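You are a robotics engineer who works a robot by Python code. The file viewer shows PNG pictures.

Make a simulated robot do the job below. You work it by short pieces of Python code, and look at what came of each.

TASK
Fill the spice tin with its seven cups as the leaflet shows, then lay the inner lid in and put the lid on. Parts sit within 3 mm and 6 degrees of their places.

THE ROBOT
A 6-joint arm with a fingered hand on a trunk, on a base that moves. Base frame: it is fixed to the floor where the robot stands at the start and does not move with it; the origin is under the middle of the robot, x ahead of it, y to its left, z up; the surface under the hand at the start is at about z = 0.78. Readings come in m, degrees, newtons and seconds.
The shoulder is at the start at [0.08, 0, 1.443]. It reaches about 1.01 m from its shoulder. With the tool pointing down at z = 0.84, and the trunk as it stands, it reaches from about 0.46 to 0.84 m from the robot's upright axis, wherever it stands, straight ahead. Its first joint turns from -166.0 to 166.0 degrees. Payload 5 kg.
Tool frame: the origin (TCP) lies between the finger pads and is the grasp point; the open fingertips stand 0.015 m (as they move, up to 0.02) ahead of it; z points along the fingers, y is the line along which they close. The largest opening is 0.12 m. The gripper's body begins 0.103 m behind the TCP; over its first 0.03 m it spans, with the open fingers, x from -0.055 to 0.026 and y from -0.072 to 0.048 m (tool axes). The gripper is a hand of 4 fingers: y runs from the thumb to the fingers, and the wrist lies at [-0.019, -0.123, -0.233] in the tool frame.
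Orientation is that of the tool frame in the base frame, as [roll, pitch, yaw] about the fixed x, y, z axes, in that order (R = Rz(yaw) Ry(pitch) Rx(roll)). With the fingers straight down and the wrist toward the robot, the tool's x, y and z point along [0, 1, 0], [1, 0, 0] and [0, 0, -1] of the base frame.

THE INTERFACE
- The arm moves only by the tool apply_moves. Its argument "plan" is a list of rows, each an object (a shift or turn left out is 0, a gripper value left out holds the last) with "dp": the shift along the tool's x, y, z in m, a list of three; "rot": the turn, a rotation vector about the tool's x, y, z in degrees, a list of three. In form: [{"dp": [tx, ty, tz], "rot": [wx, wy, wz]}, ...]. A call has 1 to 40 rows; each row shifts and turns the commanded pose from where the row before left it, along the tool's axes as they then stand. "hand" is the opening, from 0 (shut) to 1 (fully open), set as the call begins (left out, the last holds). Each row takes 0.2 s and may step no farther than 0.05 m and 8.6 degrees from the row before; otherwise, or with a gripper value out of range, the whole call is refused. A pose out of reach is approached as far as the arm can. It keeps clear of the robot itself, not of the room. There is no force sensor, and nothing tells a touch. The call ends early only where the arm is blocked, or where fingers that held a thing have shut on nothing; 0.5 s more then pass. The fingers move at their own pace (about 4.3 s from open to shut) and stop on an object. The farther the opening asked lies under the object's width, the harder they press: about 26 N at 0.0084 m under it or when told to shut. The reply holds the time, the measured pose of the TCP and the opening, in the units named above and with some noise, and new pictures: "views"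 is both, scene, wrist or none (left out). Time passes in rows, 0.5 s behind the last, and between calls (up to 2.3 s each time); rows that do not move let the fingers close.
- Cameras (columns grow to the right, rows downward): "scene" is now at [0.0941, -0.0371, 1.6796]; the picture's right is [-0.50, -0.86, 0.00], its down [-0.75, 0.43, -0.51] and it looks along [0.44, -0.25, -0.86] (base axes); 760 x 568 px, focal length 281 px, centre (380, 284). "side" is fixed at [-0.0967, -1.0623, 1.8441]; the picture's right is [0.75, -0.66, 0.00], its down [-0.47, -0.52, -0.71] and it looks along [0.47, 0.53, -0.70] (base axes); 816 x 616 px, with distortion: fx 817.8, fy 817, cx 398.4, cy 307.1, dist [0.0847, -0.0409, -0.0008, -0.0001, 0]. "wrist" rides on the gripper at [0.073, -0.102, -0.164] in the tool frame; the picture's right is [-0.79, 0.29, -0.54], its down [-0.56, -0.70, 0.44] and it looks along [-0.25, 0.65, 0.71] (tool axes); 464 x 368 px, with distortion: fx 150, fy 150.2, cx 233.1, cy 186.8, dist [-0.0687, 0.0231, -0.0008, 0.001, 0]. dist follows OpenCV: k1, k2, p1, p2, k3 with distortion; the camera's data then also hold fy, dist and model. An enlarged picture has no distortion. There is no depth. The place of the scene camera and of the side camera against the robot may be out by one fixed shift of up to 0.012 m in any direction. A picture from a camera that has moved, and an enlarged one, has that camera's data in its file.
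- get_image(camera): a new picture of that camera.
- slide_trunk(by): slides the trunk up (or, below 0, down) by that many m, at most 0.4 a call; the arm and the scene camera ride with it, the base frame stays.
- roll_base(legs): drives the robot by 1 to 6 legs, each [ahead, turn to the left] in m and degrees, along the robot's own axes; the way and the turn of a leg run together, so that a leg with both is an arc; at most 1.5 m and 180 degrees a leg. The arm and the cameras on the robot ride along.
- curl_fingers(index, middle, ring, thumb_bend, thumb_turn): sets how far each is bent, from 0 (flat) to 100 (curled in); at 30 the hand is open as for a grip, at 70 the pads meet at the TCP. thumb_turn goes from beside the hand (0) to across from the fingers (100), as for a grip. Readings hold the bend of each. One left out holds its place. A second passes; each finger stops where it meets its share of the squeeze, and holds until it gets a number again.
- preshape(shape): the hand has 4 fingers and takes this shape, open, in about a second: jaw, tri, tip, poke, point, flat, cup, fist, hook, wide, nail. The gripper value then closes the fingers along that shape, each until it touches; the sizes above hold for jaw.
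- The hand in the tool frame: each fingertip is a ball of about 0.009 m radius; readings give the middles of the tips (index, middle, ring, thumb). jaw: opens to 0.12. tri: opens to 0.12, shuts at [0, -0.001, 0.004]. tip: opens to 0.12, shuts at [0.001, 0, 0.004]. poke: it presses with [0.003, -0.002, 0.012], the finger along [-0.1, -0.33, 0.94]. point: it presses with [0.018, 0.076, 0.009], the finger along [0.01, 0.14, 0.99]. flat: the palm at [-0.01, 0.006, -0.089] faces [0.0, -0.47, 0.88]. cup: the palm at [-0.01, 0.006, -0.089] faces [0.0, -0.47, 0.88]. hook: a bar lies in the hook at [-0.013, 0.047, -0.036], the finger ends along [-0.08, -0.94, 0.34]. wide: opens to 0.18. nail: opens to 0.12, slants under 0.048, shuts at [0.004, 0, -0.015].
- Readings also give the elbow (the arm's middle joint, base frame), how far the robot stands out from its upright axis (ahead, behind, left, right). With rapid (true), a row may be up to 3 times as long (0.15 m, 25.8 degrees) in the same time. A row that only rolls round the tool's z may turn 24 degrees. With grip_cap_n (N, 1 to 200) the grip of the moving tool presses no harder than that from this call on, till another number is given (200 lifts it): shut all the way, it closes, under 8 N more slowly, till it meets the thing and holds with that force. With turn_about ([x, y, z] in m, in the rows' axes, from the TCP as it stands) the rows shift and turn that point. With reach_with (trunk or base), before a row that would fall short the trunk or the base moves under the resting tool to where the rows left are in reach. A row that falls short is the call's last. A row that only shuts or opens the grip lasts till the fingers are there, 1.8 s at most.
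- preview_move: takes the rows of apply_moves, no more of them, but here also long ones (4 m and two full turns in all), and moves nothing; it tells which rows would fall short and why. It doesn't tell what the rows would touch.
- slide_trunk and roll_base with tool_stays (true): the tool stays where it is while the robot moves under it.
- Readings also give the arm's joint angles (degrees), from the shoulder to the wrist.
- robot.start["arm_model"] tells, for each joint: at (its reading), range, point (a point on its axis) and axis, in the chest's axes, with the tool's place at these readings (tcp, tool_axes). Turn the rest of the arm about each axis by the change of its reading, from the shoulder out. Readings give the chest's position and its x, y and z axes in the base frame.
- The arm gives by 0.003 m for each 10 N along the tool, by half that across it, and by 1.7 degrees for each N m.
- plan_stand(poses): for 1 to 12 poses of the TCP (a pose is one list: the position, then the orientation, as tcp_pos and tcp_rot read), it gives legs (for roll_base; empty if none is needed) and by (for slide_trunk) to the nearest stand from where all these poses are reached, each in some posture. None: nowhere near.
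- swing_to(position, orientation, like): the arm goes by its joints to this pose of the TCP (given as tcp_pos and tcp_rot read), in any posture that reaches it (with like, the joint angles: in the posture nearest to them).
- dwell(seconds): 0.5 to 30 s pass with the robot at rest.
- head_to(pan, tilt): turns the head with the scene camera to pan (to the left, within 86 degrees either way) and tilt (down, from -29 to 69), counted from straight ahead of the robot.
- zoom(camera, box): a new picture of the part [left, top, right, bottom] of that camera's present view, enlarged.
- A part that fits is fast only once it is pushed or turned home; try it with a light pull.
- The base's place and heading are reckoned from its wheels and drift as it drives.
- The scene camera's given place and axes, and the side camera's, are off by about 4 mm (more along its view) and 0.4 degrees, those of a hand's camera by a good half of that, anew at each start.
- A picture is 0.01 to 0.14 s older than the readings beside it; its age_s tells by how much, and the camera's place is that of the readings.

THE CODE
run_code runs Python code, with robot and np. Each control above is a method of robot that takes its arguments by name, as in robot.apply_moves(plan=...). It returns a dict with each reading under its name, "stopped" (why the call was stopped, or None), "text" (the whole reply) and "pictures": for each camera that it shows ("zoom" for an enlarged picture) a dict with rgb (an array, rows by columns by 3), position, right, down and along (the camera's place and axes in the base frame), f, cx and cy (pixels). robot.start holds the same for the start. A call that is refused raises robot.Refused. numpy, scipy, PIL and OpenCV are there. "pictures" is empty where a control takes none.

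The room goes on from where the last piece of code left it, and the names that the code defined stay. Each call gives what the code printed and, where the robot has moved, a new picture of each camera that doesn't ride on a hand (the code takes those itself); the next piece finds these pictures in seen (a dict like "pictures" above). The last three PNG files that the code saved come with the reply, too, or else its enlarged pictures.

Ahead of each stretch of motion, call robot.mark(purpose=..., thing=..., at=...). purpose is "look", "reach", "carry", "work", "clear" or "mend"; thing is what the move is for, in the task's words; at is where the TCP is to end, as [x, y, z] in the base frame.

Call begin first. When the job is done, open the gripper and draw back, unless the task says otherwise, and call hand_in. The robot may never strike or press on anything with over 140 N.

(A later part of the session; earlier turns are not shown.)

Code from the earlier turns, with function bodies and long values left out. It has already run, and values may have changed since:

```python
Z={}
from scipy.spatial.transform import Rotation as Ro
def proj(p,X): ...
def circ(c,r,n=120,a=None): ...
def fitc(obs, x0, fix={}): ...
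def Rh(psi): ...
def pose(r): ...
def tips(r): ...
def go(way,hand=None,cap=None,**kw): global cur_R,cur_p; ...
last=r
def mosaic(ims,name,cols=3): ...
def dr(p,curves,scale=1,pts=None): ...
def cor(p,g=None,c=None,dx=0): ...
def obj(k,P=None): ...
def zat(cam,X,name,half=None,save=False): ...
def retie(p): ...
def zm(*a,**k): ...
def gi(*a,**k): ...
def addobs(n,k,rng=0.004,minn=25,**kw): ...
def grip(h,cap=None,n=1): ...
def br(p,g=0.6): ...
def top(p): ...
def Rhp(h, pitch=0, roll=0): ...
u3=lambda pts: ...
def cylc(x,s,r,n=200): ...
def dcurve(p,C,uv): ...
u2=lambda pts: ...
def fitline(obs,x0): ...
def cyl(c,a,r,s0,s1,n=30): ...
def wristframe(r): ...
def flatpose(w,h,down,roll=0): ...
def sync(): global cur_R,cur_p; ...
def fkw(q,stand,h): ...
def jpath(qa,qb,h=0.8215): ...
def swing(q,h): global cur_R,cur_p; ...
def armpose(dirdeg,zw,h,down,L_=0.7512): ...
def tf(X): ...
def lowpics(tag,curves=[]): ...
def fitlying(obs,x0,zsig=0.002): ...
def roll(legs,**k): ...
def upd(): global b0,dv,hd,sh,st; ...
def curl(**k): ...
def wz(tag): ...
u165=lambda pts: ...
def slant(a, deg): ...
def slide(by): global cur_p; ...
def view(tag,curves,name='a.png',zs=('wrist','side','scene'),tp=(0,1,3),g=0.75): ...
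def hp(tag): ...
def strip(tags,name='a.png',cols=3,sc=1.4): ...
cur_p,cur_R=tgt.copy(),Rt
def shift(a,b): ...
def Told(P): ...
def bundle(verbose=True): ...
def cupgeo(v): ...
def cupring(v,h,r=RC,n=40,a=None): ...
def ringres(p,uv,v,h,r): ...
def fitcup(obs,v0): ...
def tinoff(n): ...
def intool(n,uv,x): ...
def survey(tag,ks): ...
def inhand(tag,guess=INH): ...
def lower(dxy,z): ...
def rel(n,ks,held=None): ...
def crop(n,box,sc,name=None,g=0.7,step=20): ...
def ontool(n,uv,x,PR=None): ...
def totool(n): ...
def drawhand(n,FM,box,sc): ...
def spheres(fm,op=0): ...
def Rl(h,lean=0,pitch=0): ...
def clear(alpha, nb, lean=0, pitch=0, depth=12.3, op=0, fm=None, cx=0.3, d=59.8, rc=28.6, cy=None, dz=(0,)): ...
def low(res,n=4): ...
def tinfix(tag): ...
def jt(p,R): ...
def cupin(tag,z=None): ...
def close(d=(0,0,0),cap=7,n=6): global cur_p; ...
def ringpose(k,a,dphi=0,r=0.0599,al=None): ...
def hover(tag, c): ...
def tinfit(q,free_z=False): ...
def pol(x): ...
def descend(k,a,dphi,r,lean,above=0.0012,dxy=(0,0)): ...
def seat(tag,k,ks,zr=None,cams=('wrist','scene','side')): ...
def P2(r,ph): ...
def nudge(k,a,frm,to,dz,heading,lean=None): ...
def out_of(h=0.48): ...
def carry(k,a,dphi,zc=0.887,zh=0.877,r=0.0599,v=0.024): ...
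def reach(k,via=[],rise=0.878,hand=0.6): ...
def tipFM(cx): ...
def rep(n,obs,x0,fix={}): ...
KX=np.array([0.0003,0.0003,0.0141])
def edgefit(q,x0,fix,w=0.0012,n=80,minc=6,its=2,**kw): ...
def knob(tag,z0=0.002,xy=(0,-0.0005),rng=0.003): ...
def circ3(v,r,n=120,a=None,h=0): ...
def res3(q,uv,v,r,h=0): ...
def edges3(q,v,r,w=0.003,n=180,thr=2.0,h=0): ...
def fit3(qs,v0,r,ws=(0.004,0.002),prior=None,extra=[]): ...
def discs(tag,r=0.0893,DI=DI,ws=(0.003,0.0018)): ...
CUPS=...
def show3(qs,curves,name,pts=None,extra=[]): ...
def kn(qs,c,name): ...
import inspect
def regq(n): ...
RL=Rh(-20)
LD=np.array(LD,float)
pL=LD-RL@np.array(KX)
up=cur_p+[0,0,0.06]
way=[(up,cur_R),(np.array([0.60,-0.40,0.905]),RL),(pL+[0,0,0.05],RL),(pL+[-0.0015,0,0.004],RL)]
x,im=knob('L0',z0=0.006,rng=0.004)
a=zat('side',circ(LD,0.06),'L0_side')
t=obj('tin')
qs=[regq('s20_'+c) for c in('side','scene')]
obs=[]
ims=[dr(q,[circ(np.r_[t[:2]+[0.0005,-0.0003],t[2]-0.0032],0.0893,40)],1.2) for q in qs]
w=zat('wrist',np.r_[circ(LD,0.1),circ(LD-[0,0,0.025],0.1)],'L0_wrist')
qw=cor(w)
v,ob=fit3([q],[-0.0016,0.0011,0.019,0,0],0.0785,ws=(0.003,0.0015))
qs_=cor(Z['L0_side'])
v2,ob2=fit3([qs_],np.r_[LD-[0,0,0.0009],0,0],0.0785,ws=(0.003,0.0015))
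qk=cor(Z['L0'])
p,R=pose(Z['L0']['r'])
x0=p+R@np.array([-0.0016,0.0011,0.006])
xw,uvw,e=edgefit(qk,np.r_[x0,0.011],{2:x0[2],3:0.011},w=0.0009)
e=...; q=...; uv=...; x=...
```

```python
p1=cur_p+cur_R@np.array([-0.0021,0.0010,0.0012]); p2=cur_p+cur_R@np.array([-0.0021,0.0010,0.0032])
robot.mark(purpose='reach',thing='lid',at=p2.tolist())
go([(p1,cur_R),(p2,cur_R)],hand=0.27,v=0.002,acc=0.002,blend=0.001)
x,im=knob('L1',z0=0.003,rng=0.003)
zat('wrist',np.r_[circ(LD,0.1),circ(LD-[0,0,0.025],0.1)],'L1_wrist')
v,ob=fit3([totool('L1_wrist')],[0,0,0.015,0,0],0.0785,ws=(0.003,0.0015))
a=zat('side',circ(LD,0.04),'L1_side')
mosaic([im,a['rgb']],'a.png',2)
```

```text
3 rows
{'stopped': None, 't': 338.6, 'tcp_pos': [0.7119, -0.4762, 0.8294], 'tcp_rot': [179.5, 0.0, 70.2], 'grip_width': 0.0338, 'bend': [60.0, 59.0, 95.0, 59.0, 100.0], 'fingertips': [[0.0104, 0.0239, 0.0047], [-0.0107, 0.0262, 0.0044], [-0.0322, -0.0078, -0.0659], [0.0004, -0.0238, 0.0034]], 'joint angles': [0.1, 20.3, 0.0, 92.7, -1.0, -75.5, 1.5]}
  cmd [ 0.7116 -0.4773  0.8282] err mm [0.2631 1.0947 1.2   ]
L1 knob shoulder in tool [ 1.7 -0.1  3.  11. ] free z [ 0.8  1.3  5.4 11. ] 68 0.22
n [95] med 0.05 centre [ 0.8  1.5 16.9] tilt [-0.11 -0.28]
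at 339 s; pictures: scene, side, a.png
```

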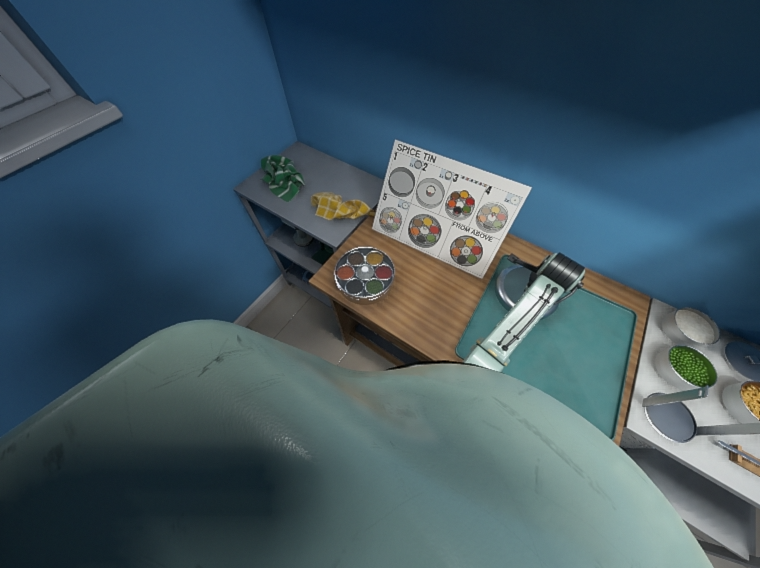

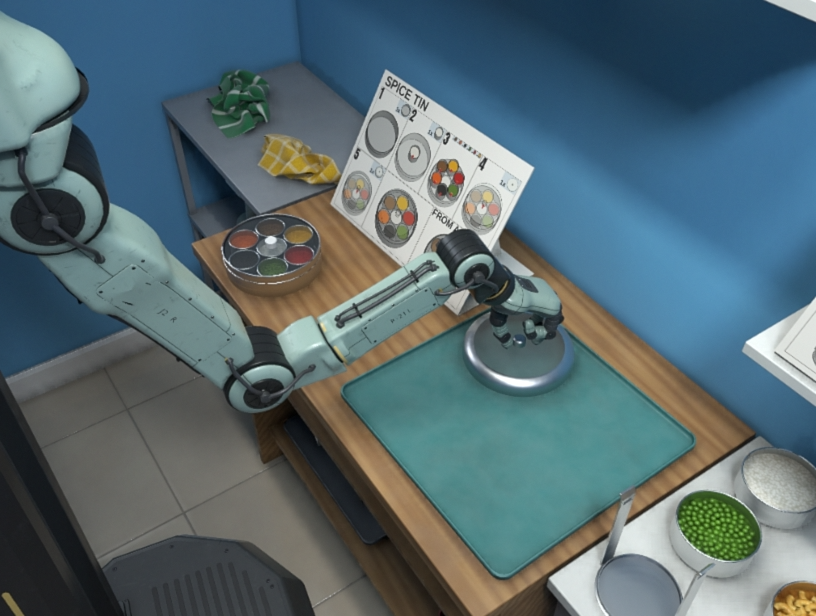

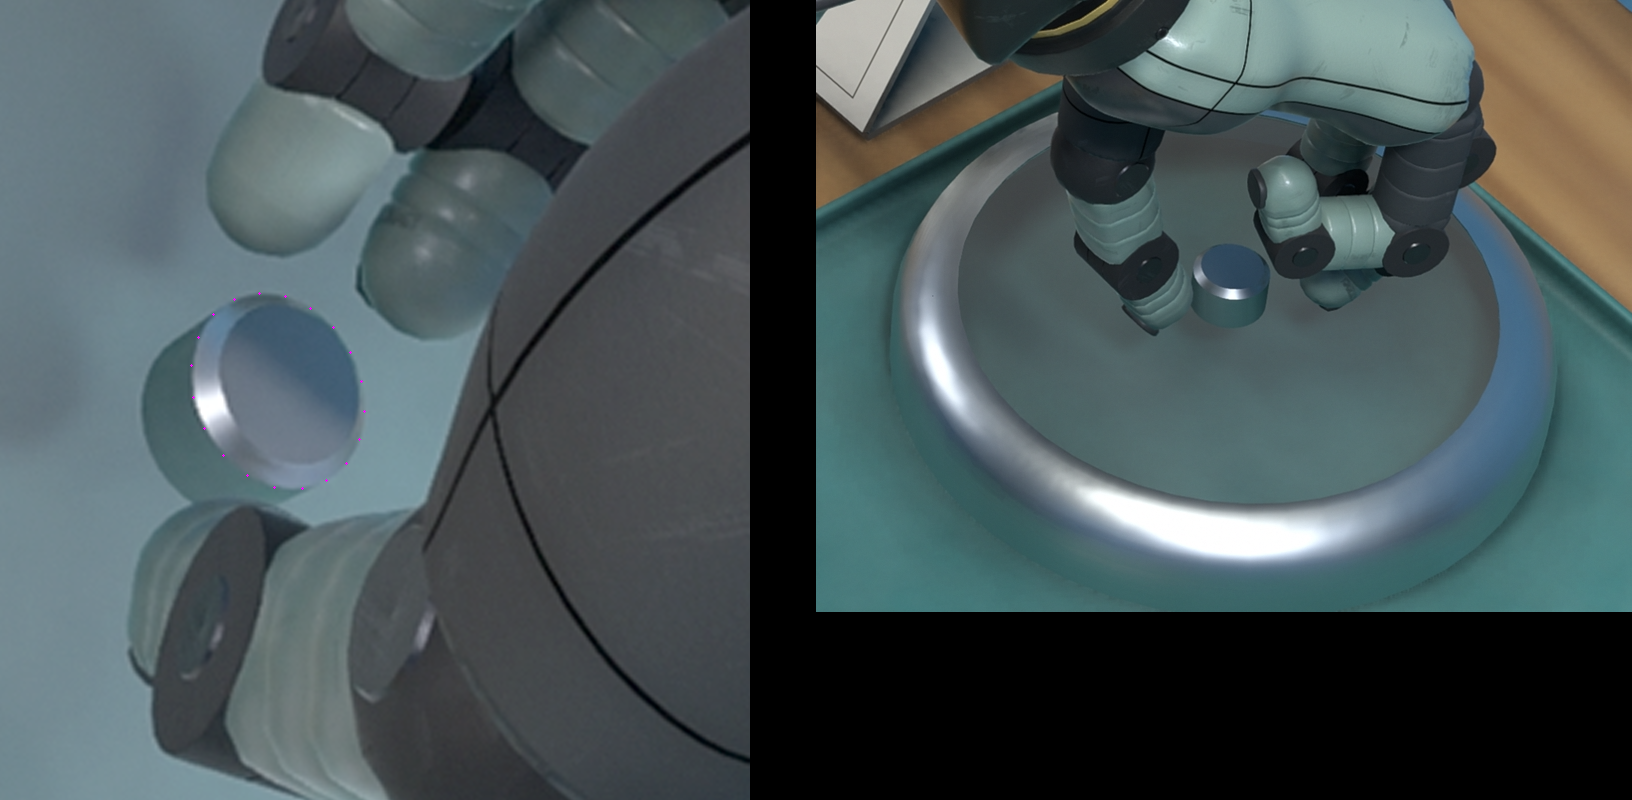

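```python
import cv2
print([k for k in Z if k.endswith('side')][-12:])
def cut(n,c,s_=5,h=95):
    q=cor(Z[n]); u=proj(q,np.array(c)[None])[0]; sc=q['f']/np.linalg.norm(c-q['position'])/1000; k=14/sc
    M=np.array([[k,0,480-k*u[0]],[0,k,420-k*u[1]]]); return cv2.warpAffine(br(q,0.75),M,(960,700),flags=cv2.INTER_CUBIC)
zat('side',circ(LD,0.04),'L1b_side')
ims=[cut('L0_side',LD),cut('L1b_side',LD),cut('il10_side',np.r_[t[:2],t[2]-0.003]),cut('il9_side',np.r_[t[:2],t[2]-0.003])]
mosaic(ims,'a.png',2)
zat('wrist',np.r_[circ(LD,0.1),circ(LD-[0,0,0.025],0.1)],'L1b_wrist')
v,ob=fit3([totool('L1b_wrist')],[0,0,0.015,0,0],0.0785,ws=(0.003,0.0015))
```

```text
['ld_side', 's17_side', 'i1b_side', 'i1c_side', 'i2_side', 'i3_side', 'i4_side', 'il9_side', 'il10_side', 's20_side', 'L0_side', 'L1_side']
n [95] med 0.05 centre [ 0.8  1.5 16.9] tilt [-0.1 -0.3]
at 339 s; pictures: a.png
```

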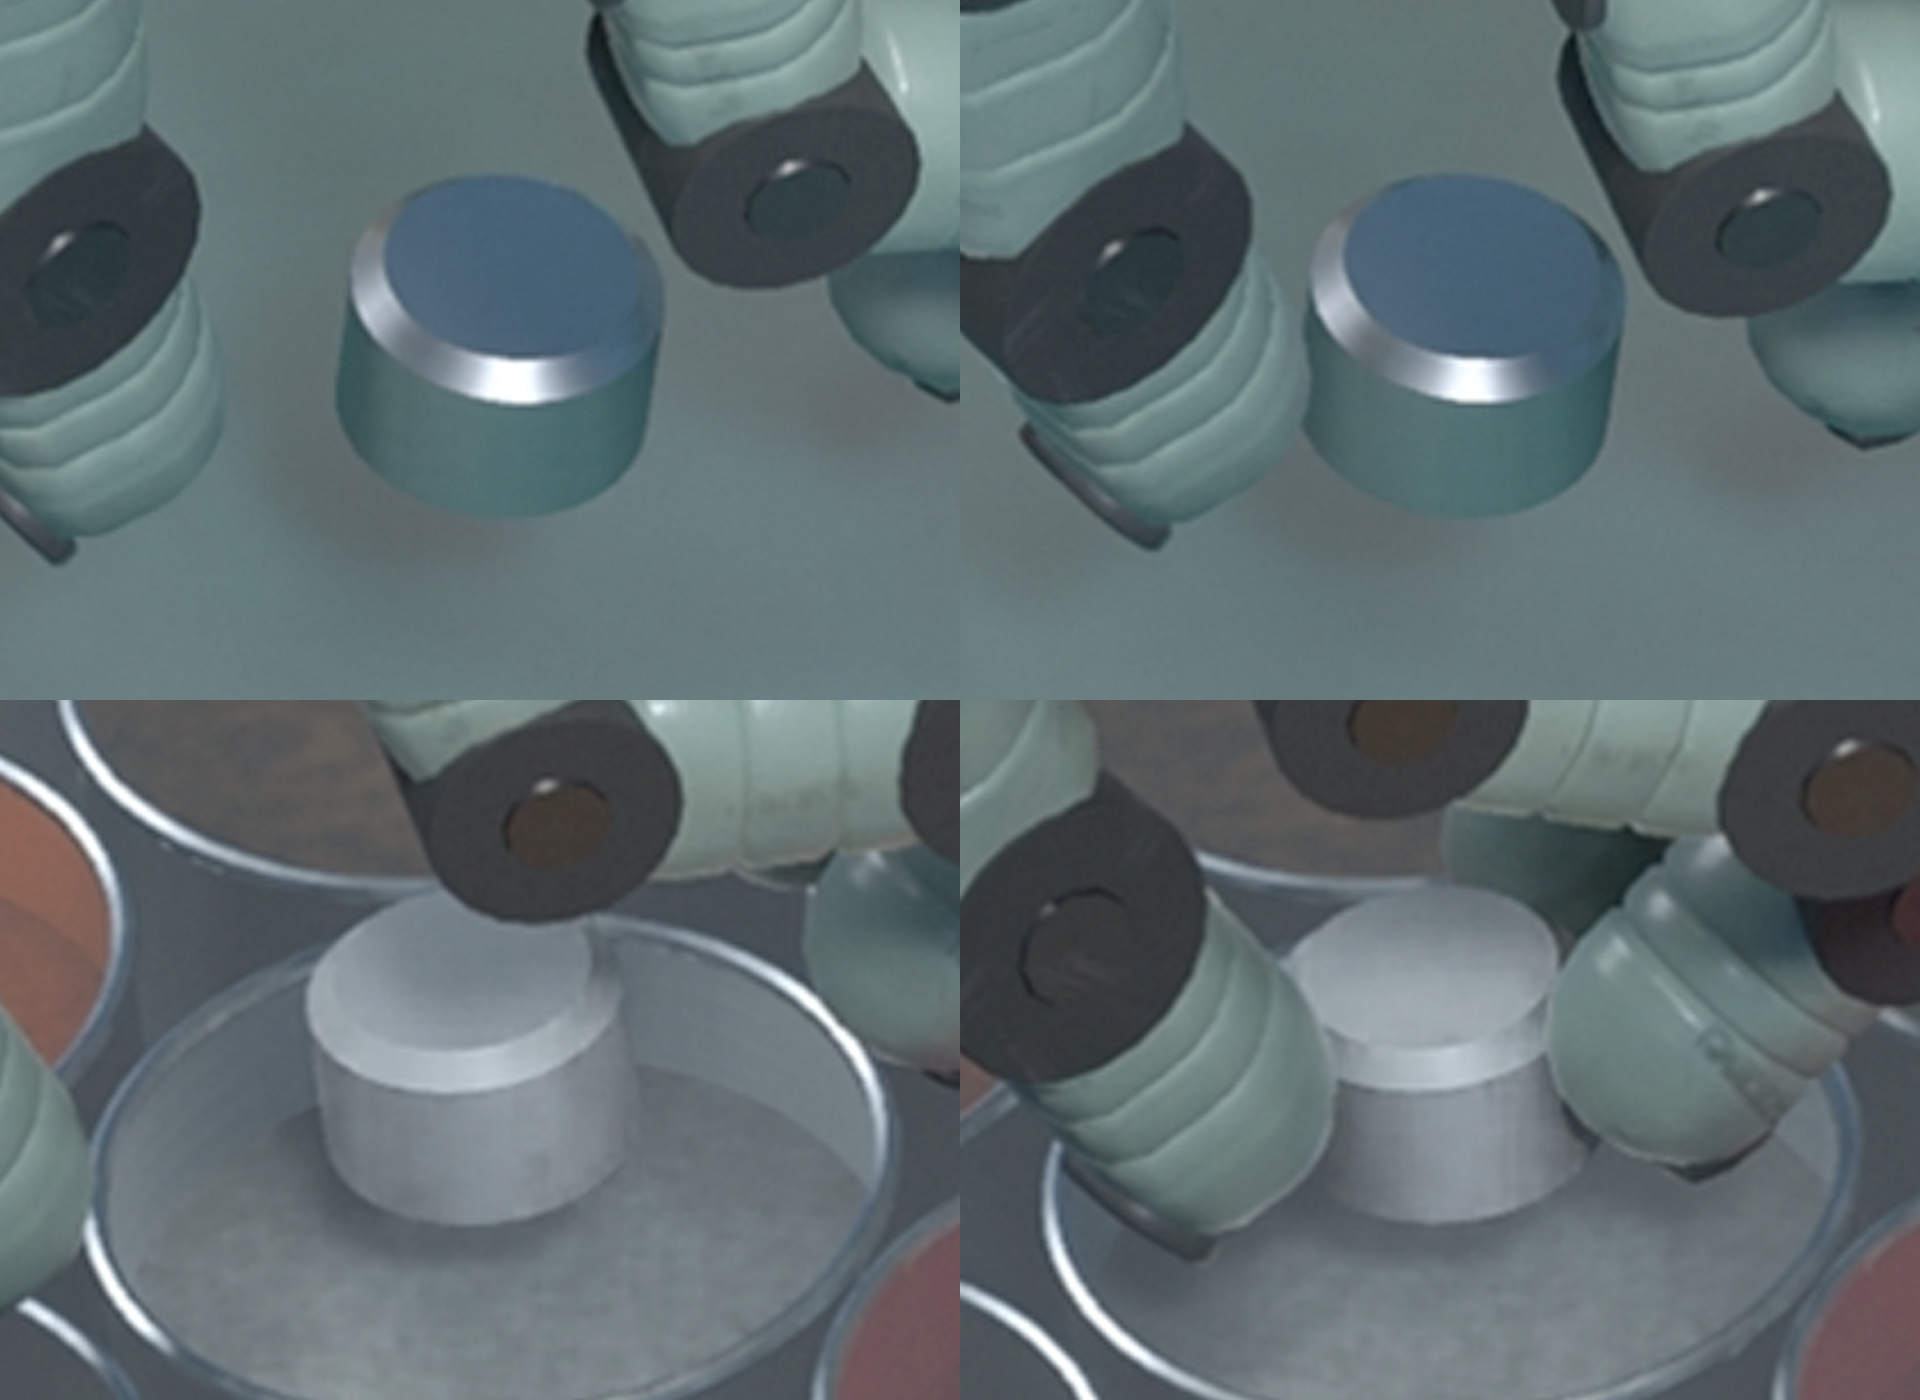

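```python
close((1.0,0.7,0.3),cap=13,n=5)
x,im=knob('L2',z0=0.003,rng=0.003)
zat('wrist',np.r_[circ(LD,0.1),circ(LD-[0,0,0.025],0.1)],'L2_wrist')
v,ob=fit3([totool('L2_wrist')],[0,0,0.016,0,0],0.0785,ws=(0.003,0.0015))
zat('side',circ(LD,0.04),'L2_side')
mosaic([im,cut('L2_side',LD)],'a.png',2)
```

```text
{'stopped': None, 't': 340.3, 'tcp_pos': [0.7124, -0.4759, 0.8296], 'tcp_rot': [179.5, 0.0, 70.1], 'grip_width': 0.0067, 'bend': [65.0, 68.0, 99.0, 68.0, 100.0], 'fingertips': [[0.0119, 0.0153, 0.0058], [-0.0116, 0.0127, 0.0038], [-0.031, -0.0081, -0.0724], [0.0002, -0.0155, 0.0038]], 'joint angles': [0.0, 20.3, 0.0, 92.7, -1.1, -75.5, 1.7]}
  cmd [ 0.7126 -0.4766  0.8279] err mm [-0.2367  0.6944  1.7   ]
L2 knob shoulder in tool [ 1.3 -0.3  3.  11. ] free z [ 0.2  1.8  6.3 11. ] 30 0.21
n [90] med 0.04 centre [ 0.5  1.5 17.2] tilt [ 0.08 -0.27]
at 340 s; pictures: scene, side, a.png
```

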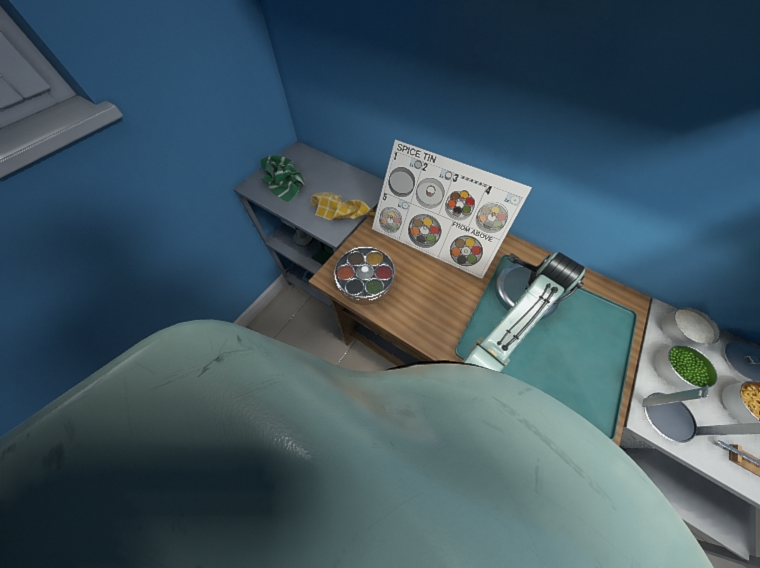

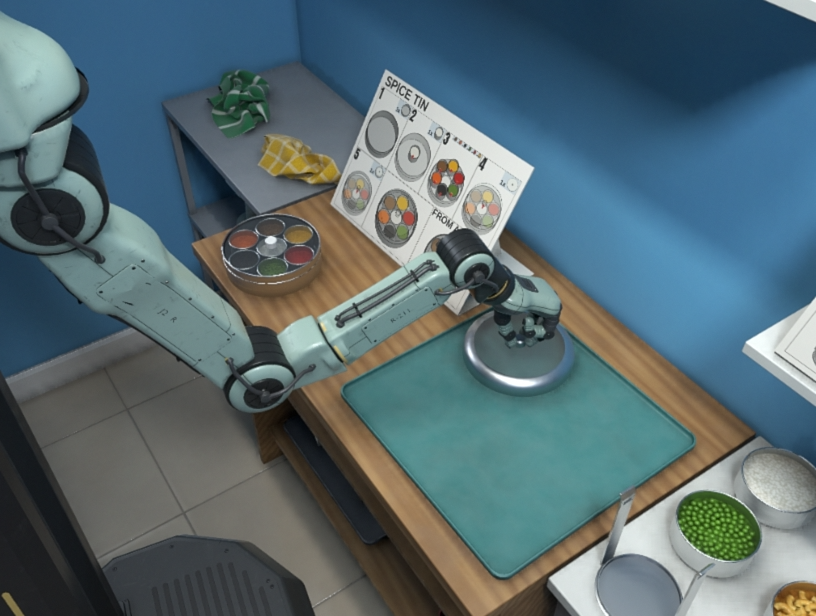

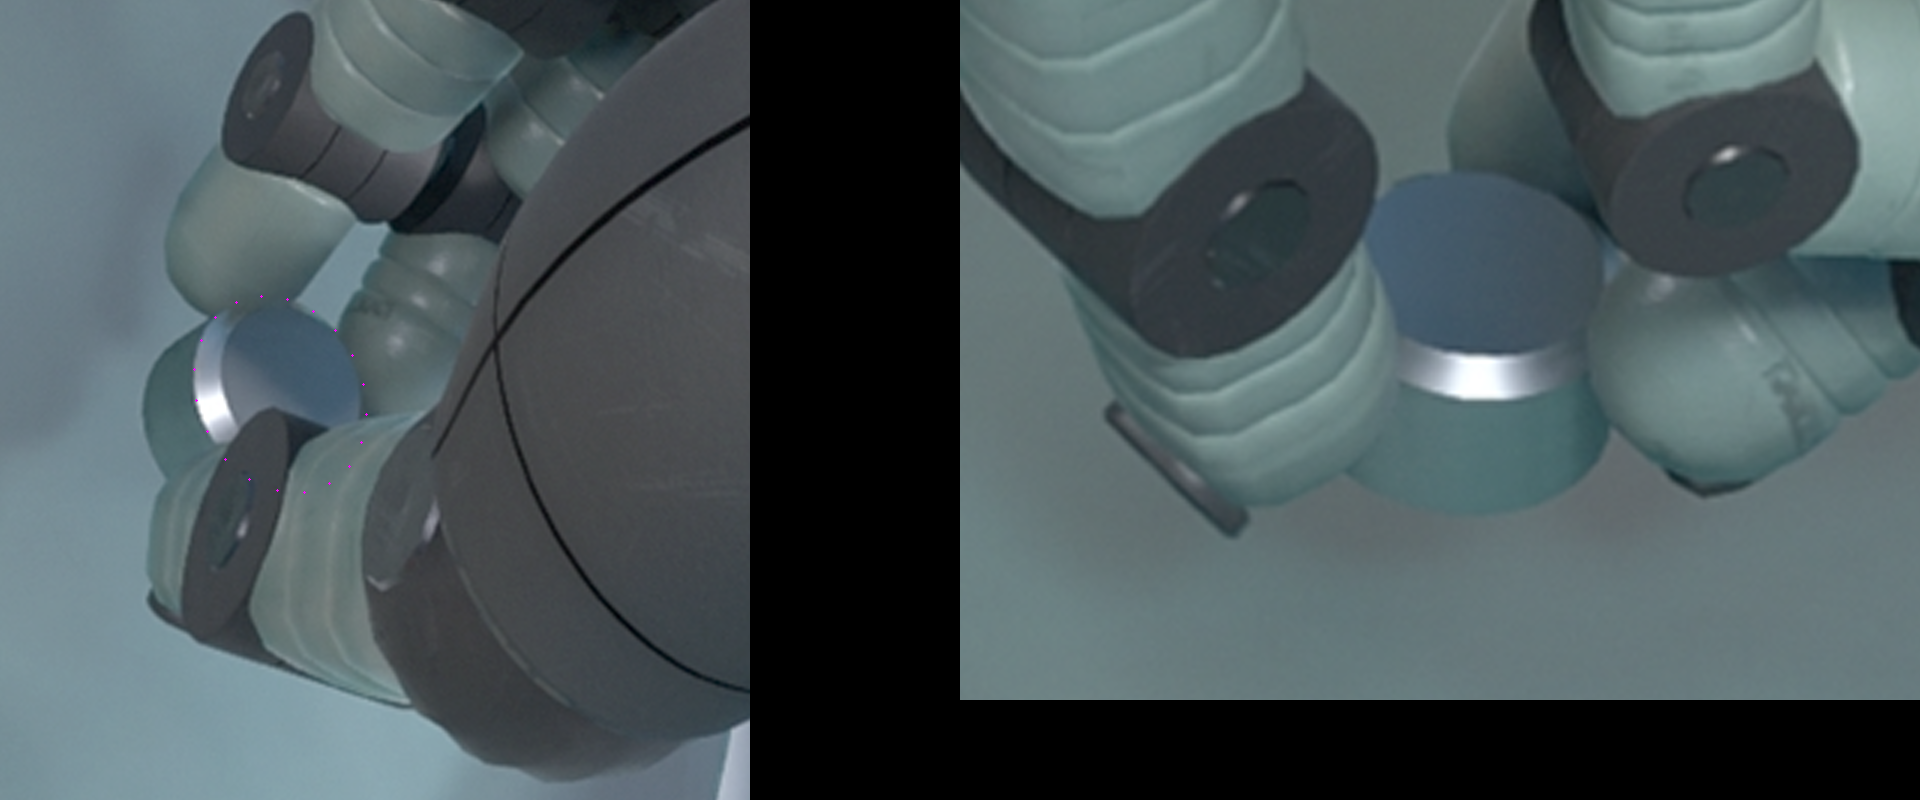

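```python
t=obj('tin')
robot.mark(purpose='carry',thing='lid',at=[float(t[0]),float(t[1]),0.866])
go([(cur_p+[0,0,0.013],cur_R)],v=0.004,acc=0.002,vend=0.002)
x,im=knob('L3',z0=0.003,rng=0.003)
def lidw(tag):
    p,R=pose(last); c=p+R@np.array([0,0,0.016]); zat('wrist',np.r_[circ(c,0.102),circ(c-[0,0,0.035],0.102)],tag+'_wrist')
    return fit3([totool(tag+'_wrist')],VL,0.0785,ws=(0.006,0.003,0.0015))
VL=v.copy(); v,ob=lidw('L3')
a=zat('side',circ(LD,0.1),'L3_side')
mosaic([im,cut('L3_side',LD+[0,0,0.011]),dr(totool('L3_wrist'),[circ3(v,0.0785,40)],2),a['rgb']],'a.png',2)
```

```text
5 rows
{'stopped': None, 't': 341.6, 'tcp_pos': [0.7131, -0.4753, 0.842], 'tcp_rot': [179.6, 0.0, 70.2], 'grip_width': 0.0069, 'bend': [65.0, 67.0, 100.0, 68.0, 100.0], 'fingertips': [[0.0134, 0.0146, 0.0054], [-0.0124, 0.014, 0.0039], [-0.0335, -0.0053, -0.0784], [-0.001, -0.016, 0.0041]], 'joint angles': [-0.1, 21.0, 0.0, 93.8, -1.1, -77.4, 1.6]}
  cmd [ 0.7126 -0.4766  0.8409] err mm [0.4633 1.2944 1.1   ]
L3 knob shoulder in tool [ 1.1 -0.3  3.  11. ] free z [-1.9  5.3 11.2 11. ] 25 0.33
n [83] med 0.09 centre [ 0.4  1.6 17.7] tilt [3.39 1.3 ]
at 342 s; pictures: scene, side, a.png
```

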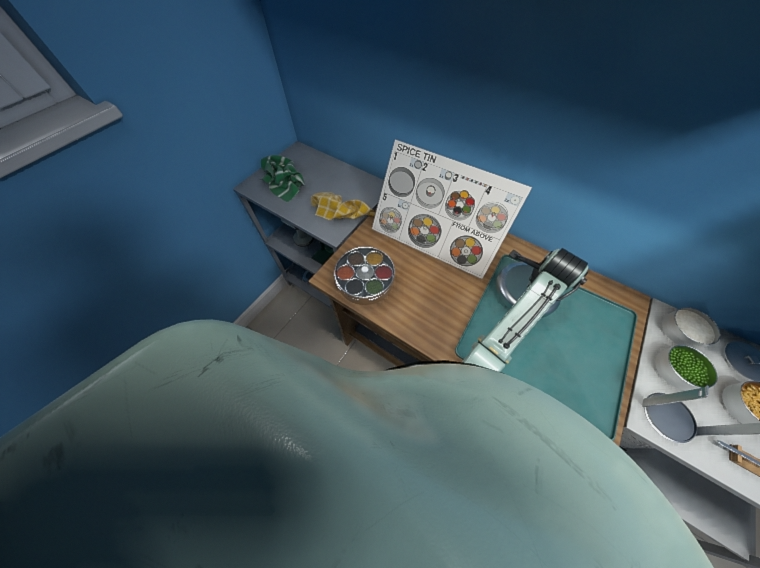

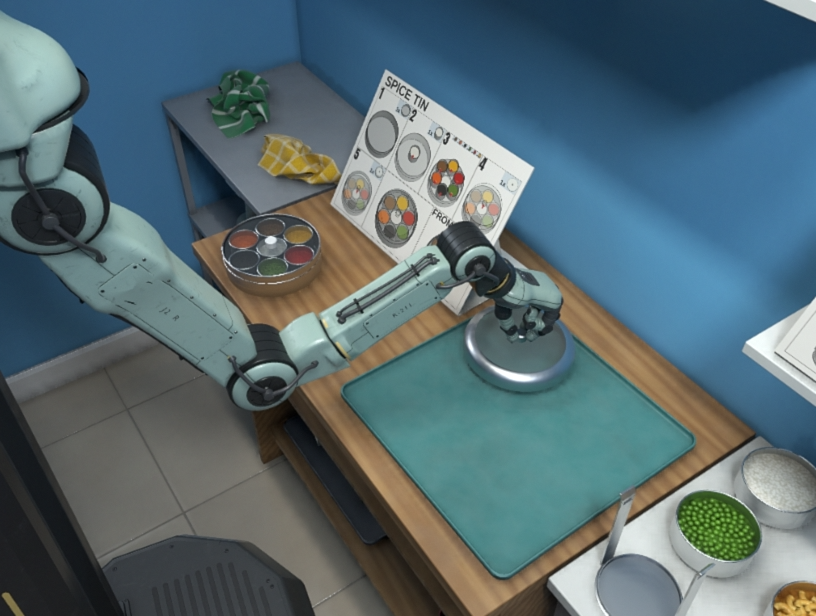

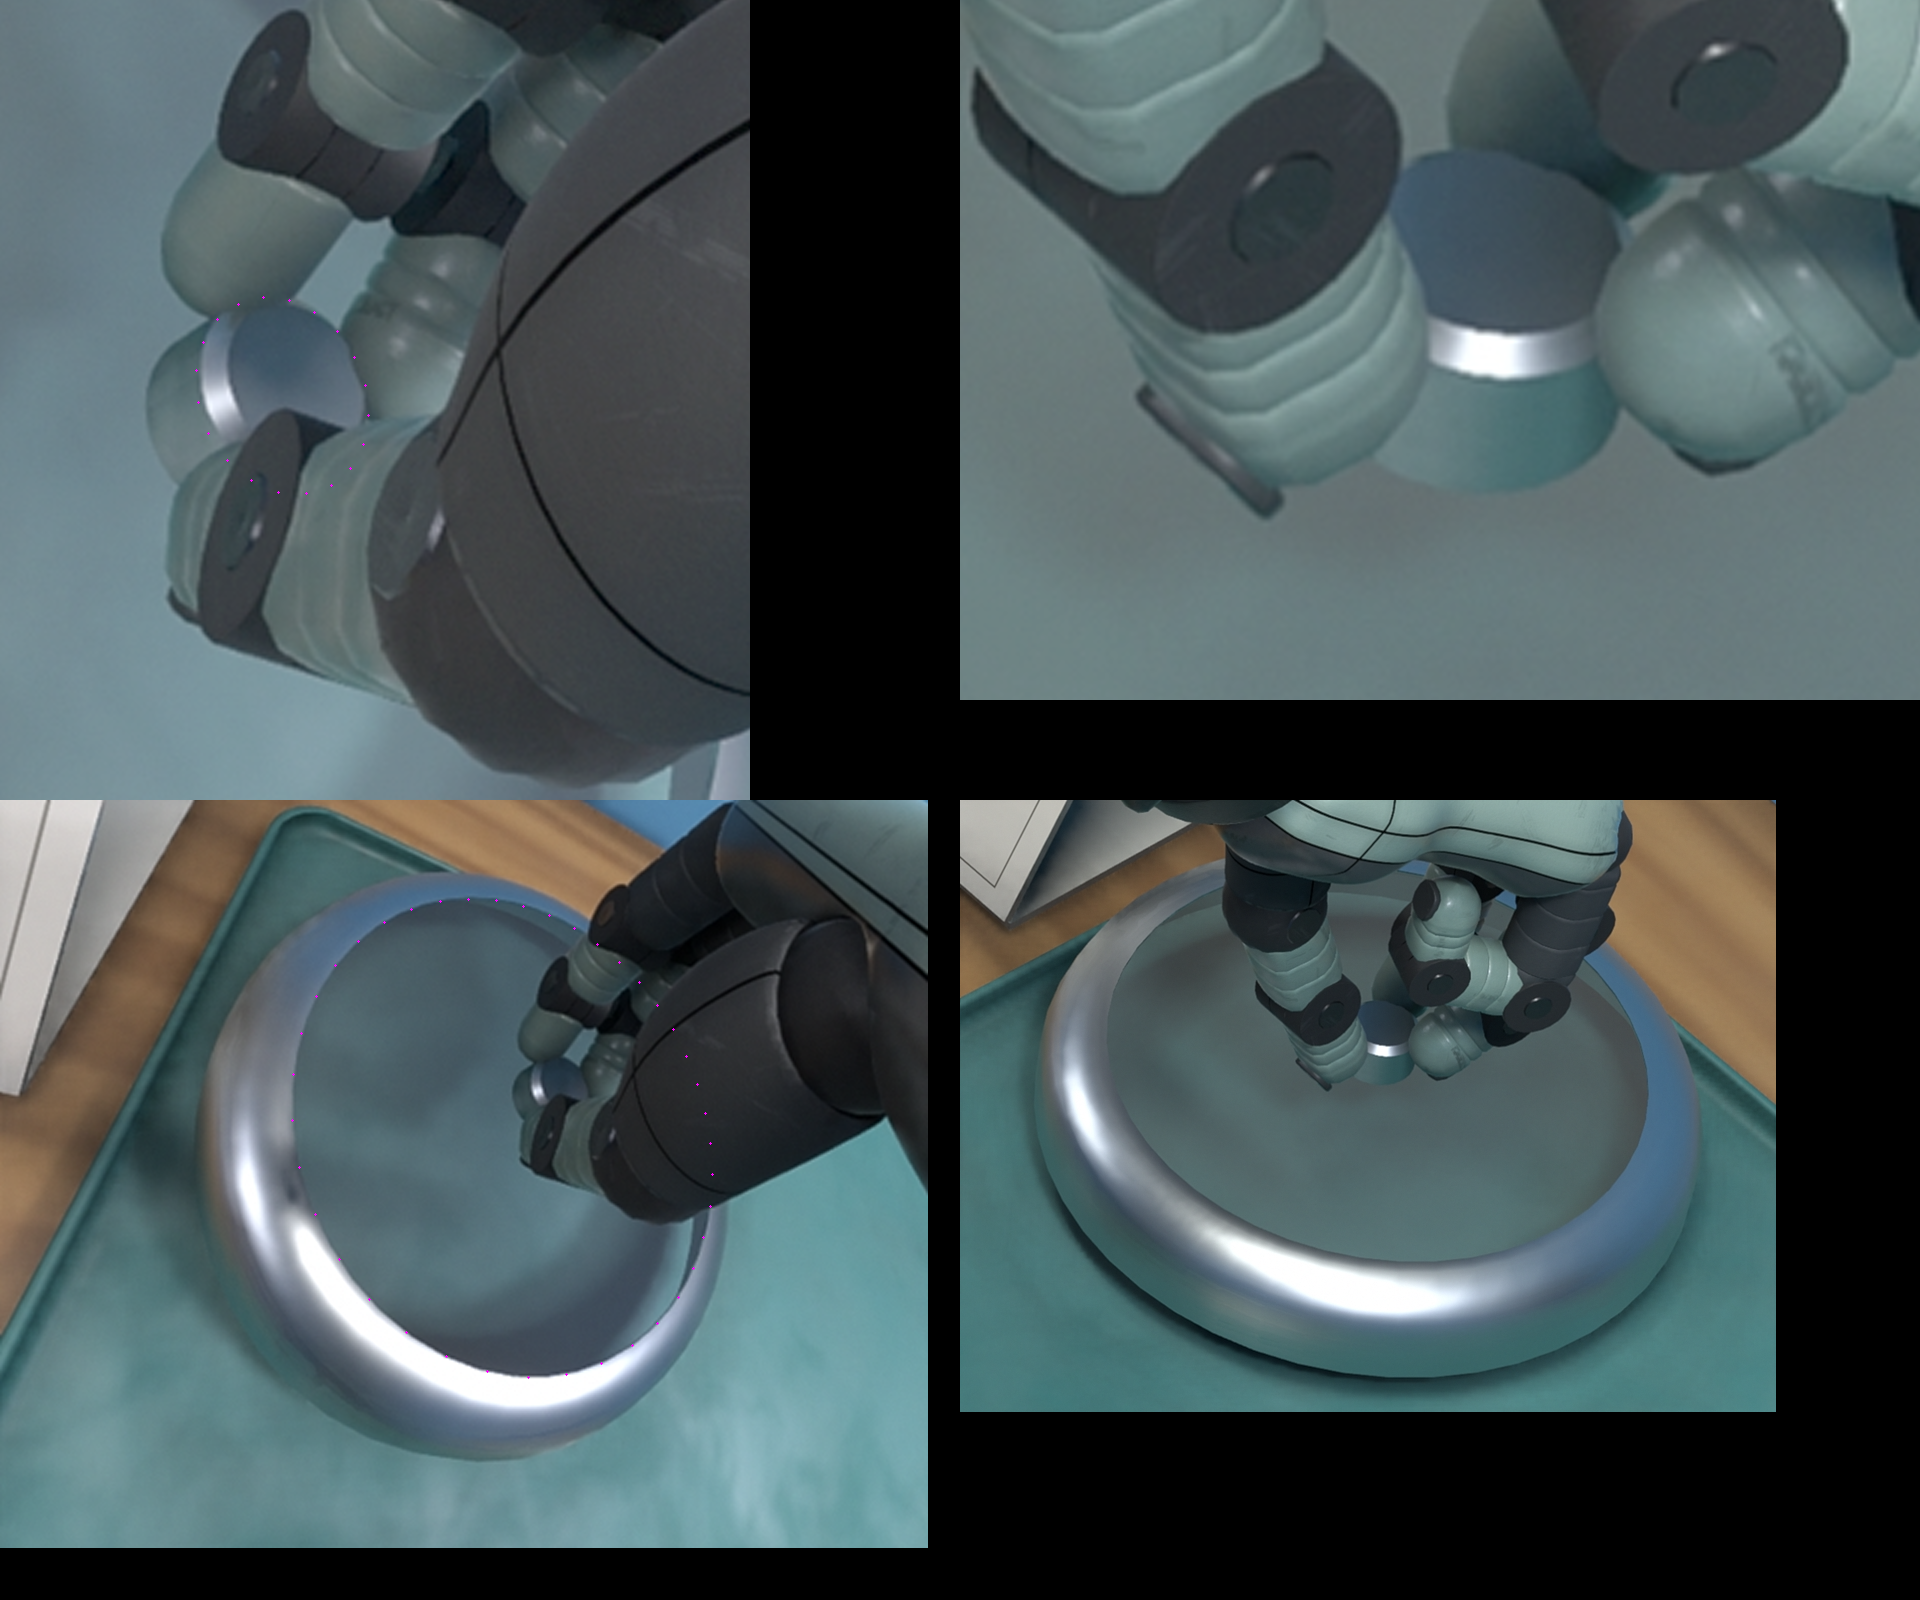

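```python
TB=np.radians([0.0,-0.3])
def Rlev(h,v): d=v[3:]-TB; return Rh(h)@Ro.from_rotvec([d[0],d[1],0]).as_matrix().T
VL=v.copy()
go([(cur_p+[-0.004,0,0.012],Rlev(-20,VL)),(np.array([0.675,-0.474,0.862]),Rlev(-20,VL))],v=0.012,acc=0.004,blend=0.01,vend=0.004)
v,ob=lidw('L4')
steady=np.degrees(np.abs(v[3:]-VL[3:])).max()<1.0 and abs(v[2]-VL[2])<0.0006
print('steady',steady)
if steady:
    VL=v.copy(); Rt=Rlev(-12,VL)
    pT=np.r_[t[:2],t[2]+0.009+0.024]-Rt@VL[:3]+[-0.001,0,0]; print(pT)
    go([(np.array([0.575,-0.455,0.895]),Rlev(-20,VL)),(np.array([0.545,-0.2,0.908]),Rlev(-15,VL)),(np.r_[pT[:2],0.908],Rt),(pT,Rt)],v=0.025,acc=0.005,blend=[0.06,0.08,0.02],vend=0.003)
    v,ob=lidw('L5')
    a=zat('side',np.r_[circ(t,0.105),circ(t+[0,0,0.03,0],0.1),circ(t-[0,0,0.04,0],0.1)],'L5_side'); b=zat('scene',circ(t,0.105),'L5_scene')
    mosaic([dr(totool('L5_wrist'),[circ3(v,0.0785,40)],2),a['rgb'],b['rgb']],'a.png',2)
else:
    x,im=knob('L4',z0=0.003); mosaic([im],'a.png',1)
```

```text
7 rows
{'stopped': None, 't': 343.4, 'tcp_pos': [0.6746, -0.4735, 0.8625], 'tcp_rot': [176.5, 1.6, 70.0], 'grip_width': 0.0069, 'bend': [65.0, 68.0, 100.0, 68.0, 100.0], 'fingertips': [[0.0114, 0.0148, 0.0058], [-0.0115, 0.0132, 0.0045], [-0.0335, -0.0053, -0.0784], [-0.001, -0.016, 0.0041]], 'joint angles': [0.3, 15.2, 0.0, 105.1, -2.2, -79.7, 0.4]}
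  cmd [ 0.675 -0.474  0.862] err mm [-0.4  0.5  0.5]
n [91] med 0.06 centre [ 0.5  1.7 17.3] tilt [2.4  1.21]
steady True
[0.5276 0.0022 0.8859]
29 rows
{'stopped': None, 't': 349.7, 'tcp_pos': [0.5269, 0.0021, 0.883], 'tcp_rot': [177.3, 1.5, 78.3], 'grip_width': 0.0063, 'bend': [65.0, 67.0, 100.0, 68.0, 100.0], 'fingertips': [[0.0114, 0.0148, 0.0058], [-0.0115, 0.0132, 0.0045], [-0.0335, -0.0053, -0.0784], [0.0003, -0.0162, 0.0042]], 'joint angles': [-65.6, 12.2, 0.0, 113.7, -34.7, -101.5, 44.0]}
  cmd [0.5276 0.0022 0.8859] err mm [-0.7182 -0.1396 -2.8808]
n [86] med 0.06 centre [ 0.6  1.6 18.8] tilt [3.59 2.17]
at 350 s; pictures: scene, side, a.png
```

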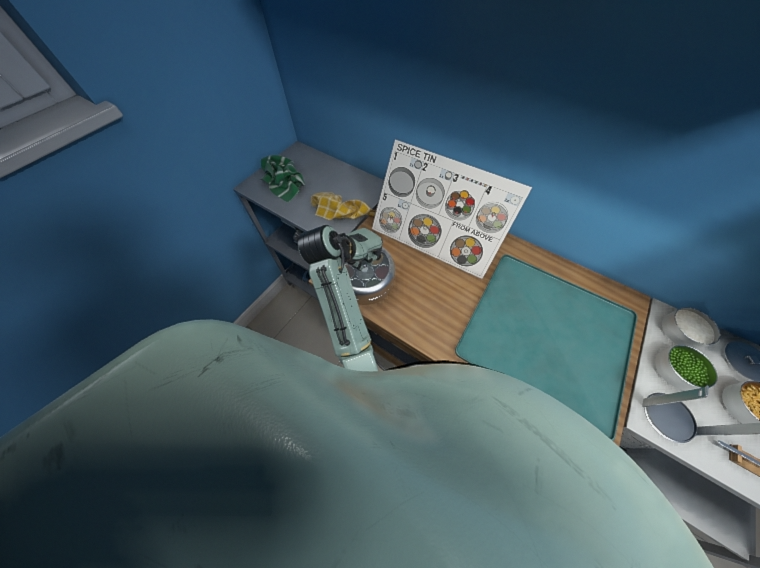

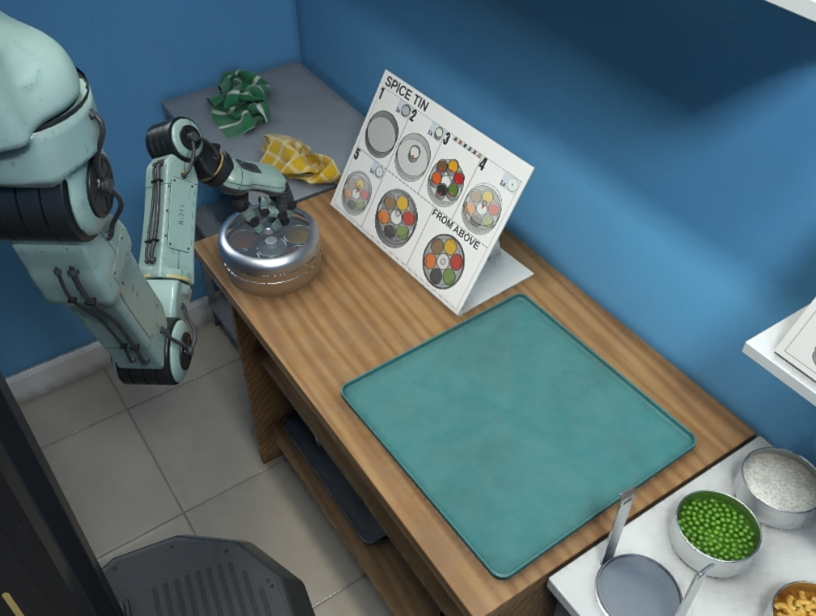

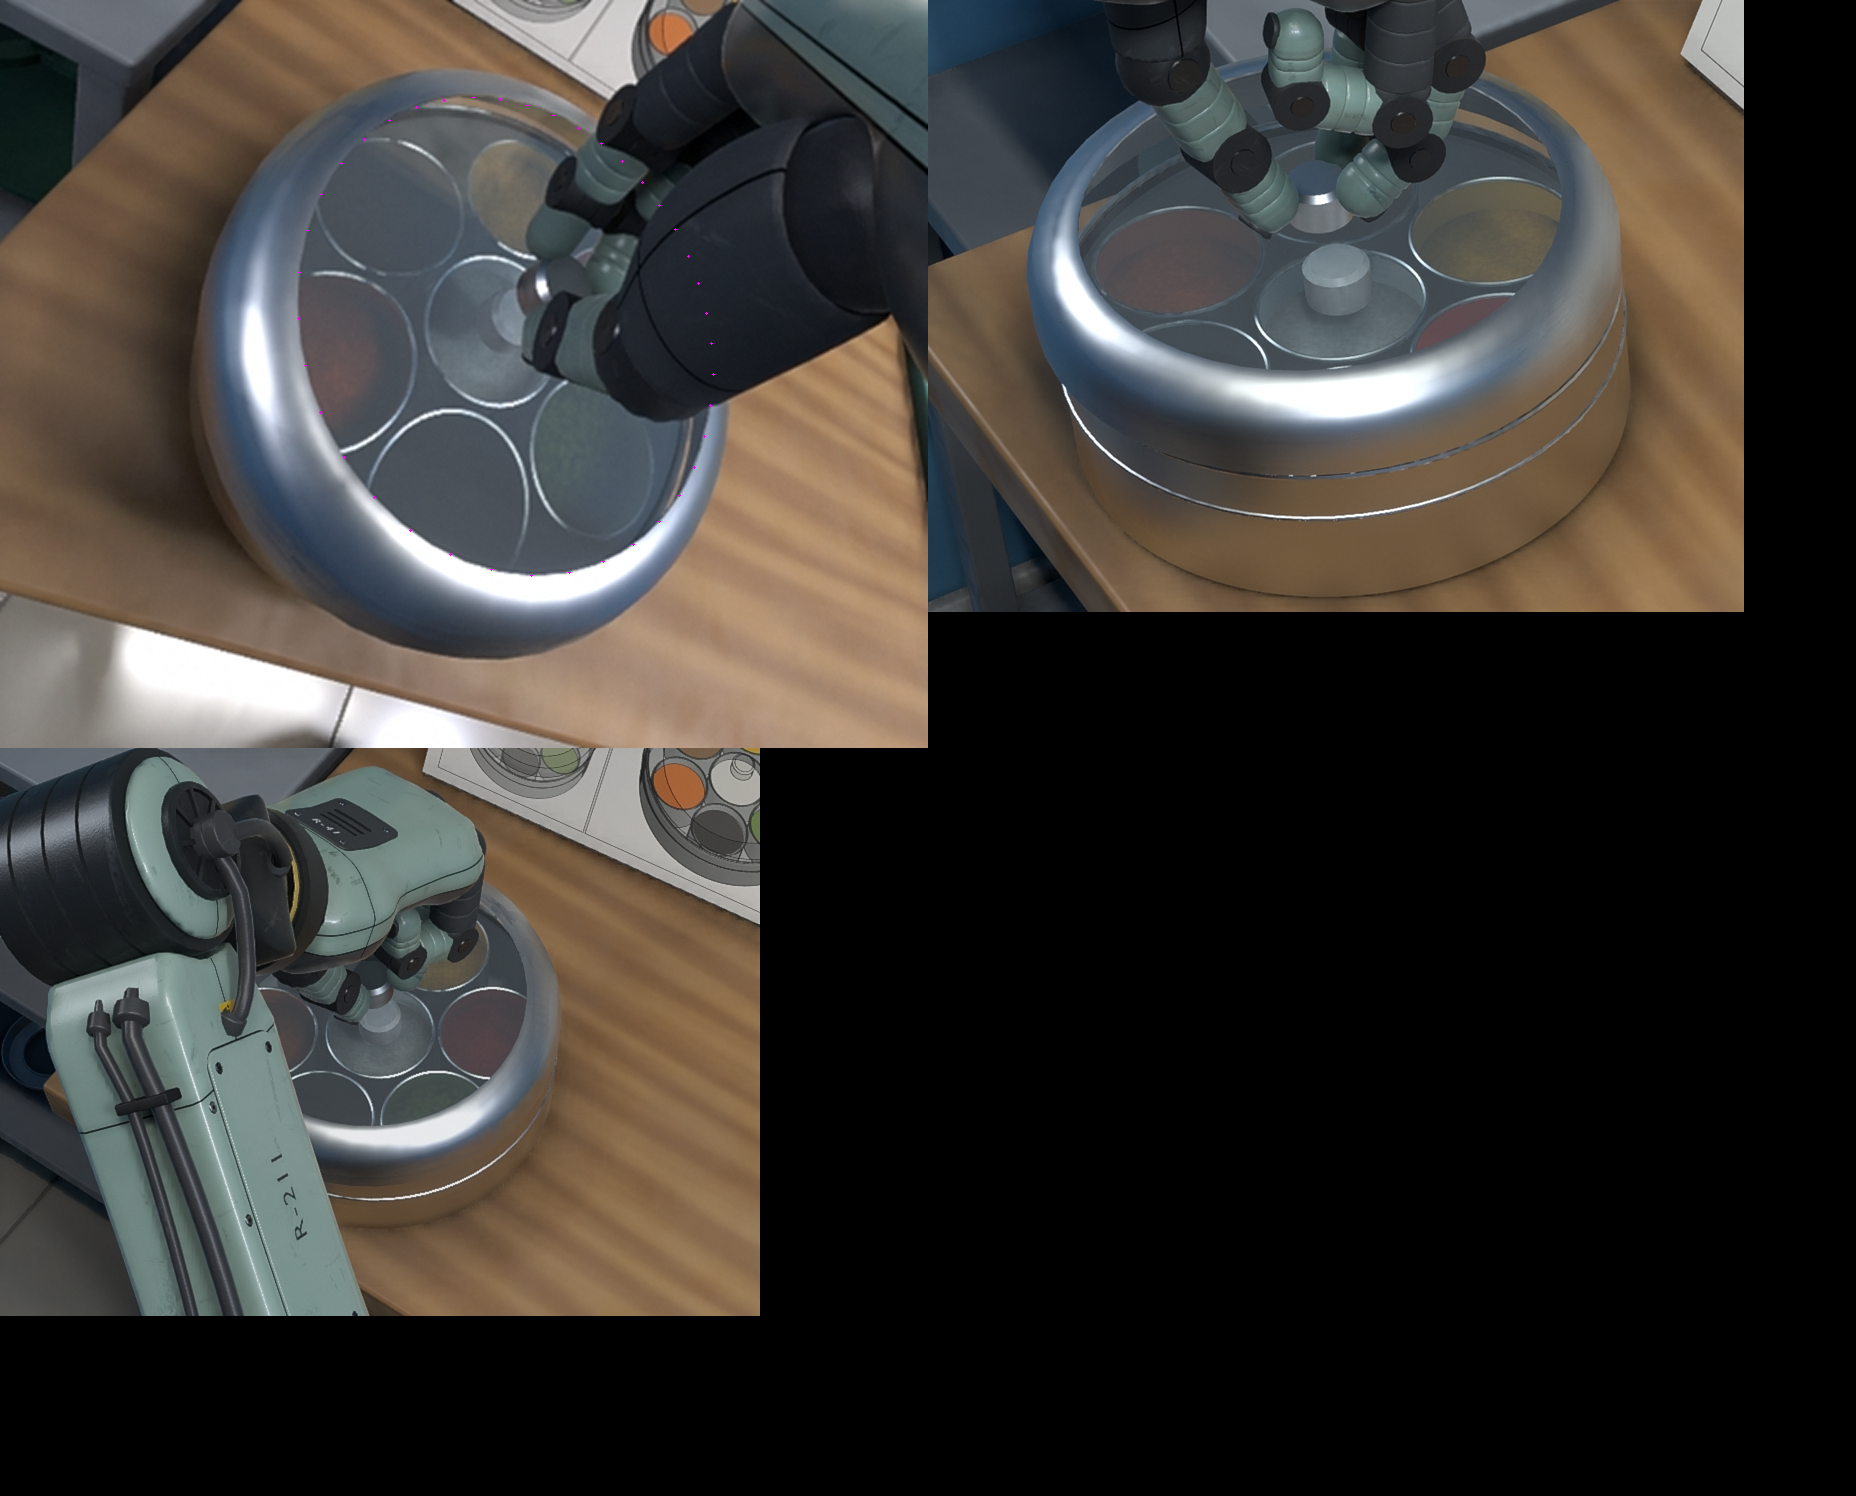

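```python
x,im=knob('L5',z0=0.003)
qs=[regq('L5_'+c) for c in('wrist','side','scene')]
qs[1]=cor(Z['L5_side'],dx=np.array([0.2,-0.05,0])/1000); qs[2]=cor(Z['L5_scene'],dx=np.array([1.62,-0.5,0])/1000)
p,R=pose(last); c=p+R@v[:3]+(qs[0]['position']-cor(Z['L5_wrist'])['position']); nz=-(R@Ro.from_rotvec([v[3],v[4],0]).as_matrix())[:,2]; v0=np.r_[c,-nz[1],nz[0]]
print('by wrist',((c-t[:3])*1000).round(1),np.degrees(v0[3:]).round(2))
for sel in([0,1,2],[1,2],[0,1]):
    vw,ob=fit3([qs[i] for i in sel],v0,0.0785,ws=(0.003,0.0015)); print(sel,((vw[:3]-t[:3])*1000).round(1))
vw,ob=fit3(qs,v0,0.0785,ws=(0.003,0.0015))
show3(qs,[circ3(vw,0.0785,40),circ3(vw,0.0963,60,h=-0.024),circ3(vw,0.011,12,h=0.0125)],'a.png',extra=[im])
```

```text
L5 knob shoulder in tool [ 0.7 -0.4  3.  11. ] free z [-0.5  2.   6.6 11. ] 24 0.33
L5_wrist seen off [-1.75 -0.62 -0.62]
L5_side seen off [-0.27  0.07  0.  ]
L5_scene seen off [-1.65  0.53  0.  ]
by wrist [ 0.1  0.6 29.3] [0.84 0.74]
n [94, 90, 59] med 0.38 centre [530.7   3.  865.7] tilt [1.52 1.3 ]
[0, 1, 2] [-0.3  1.3 30. ]
n [95, 58] med 0.17 centre [530.9   4.4 865.3] tilt [0.79 0.88]
[1, 2] [-0.1  2.7 29.6]
n [93, 94] med 0.29 centre [530.7   2.8 865.9] tilt [1.48 1.03]
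[0, 1] [-0.3  1.  30.2]
n [94, 90, 59] med 0.38 centre [530.7   3.  865.7] tilt [1.52 1.3 ]
at 350 s; pictures: a.png
```

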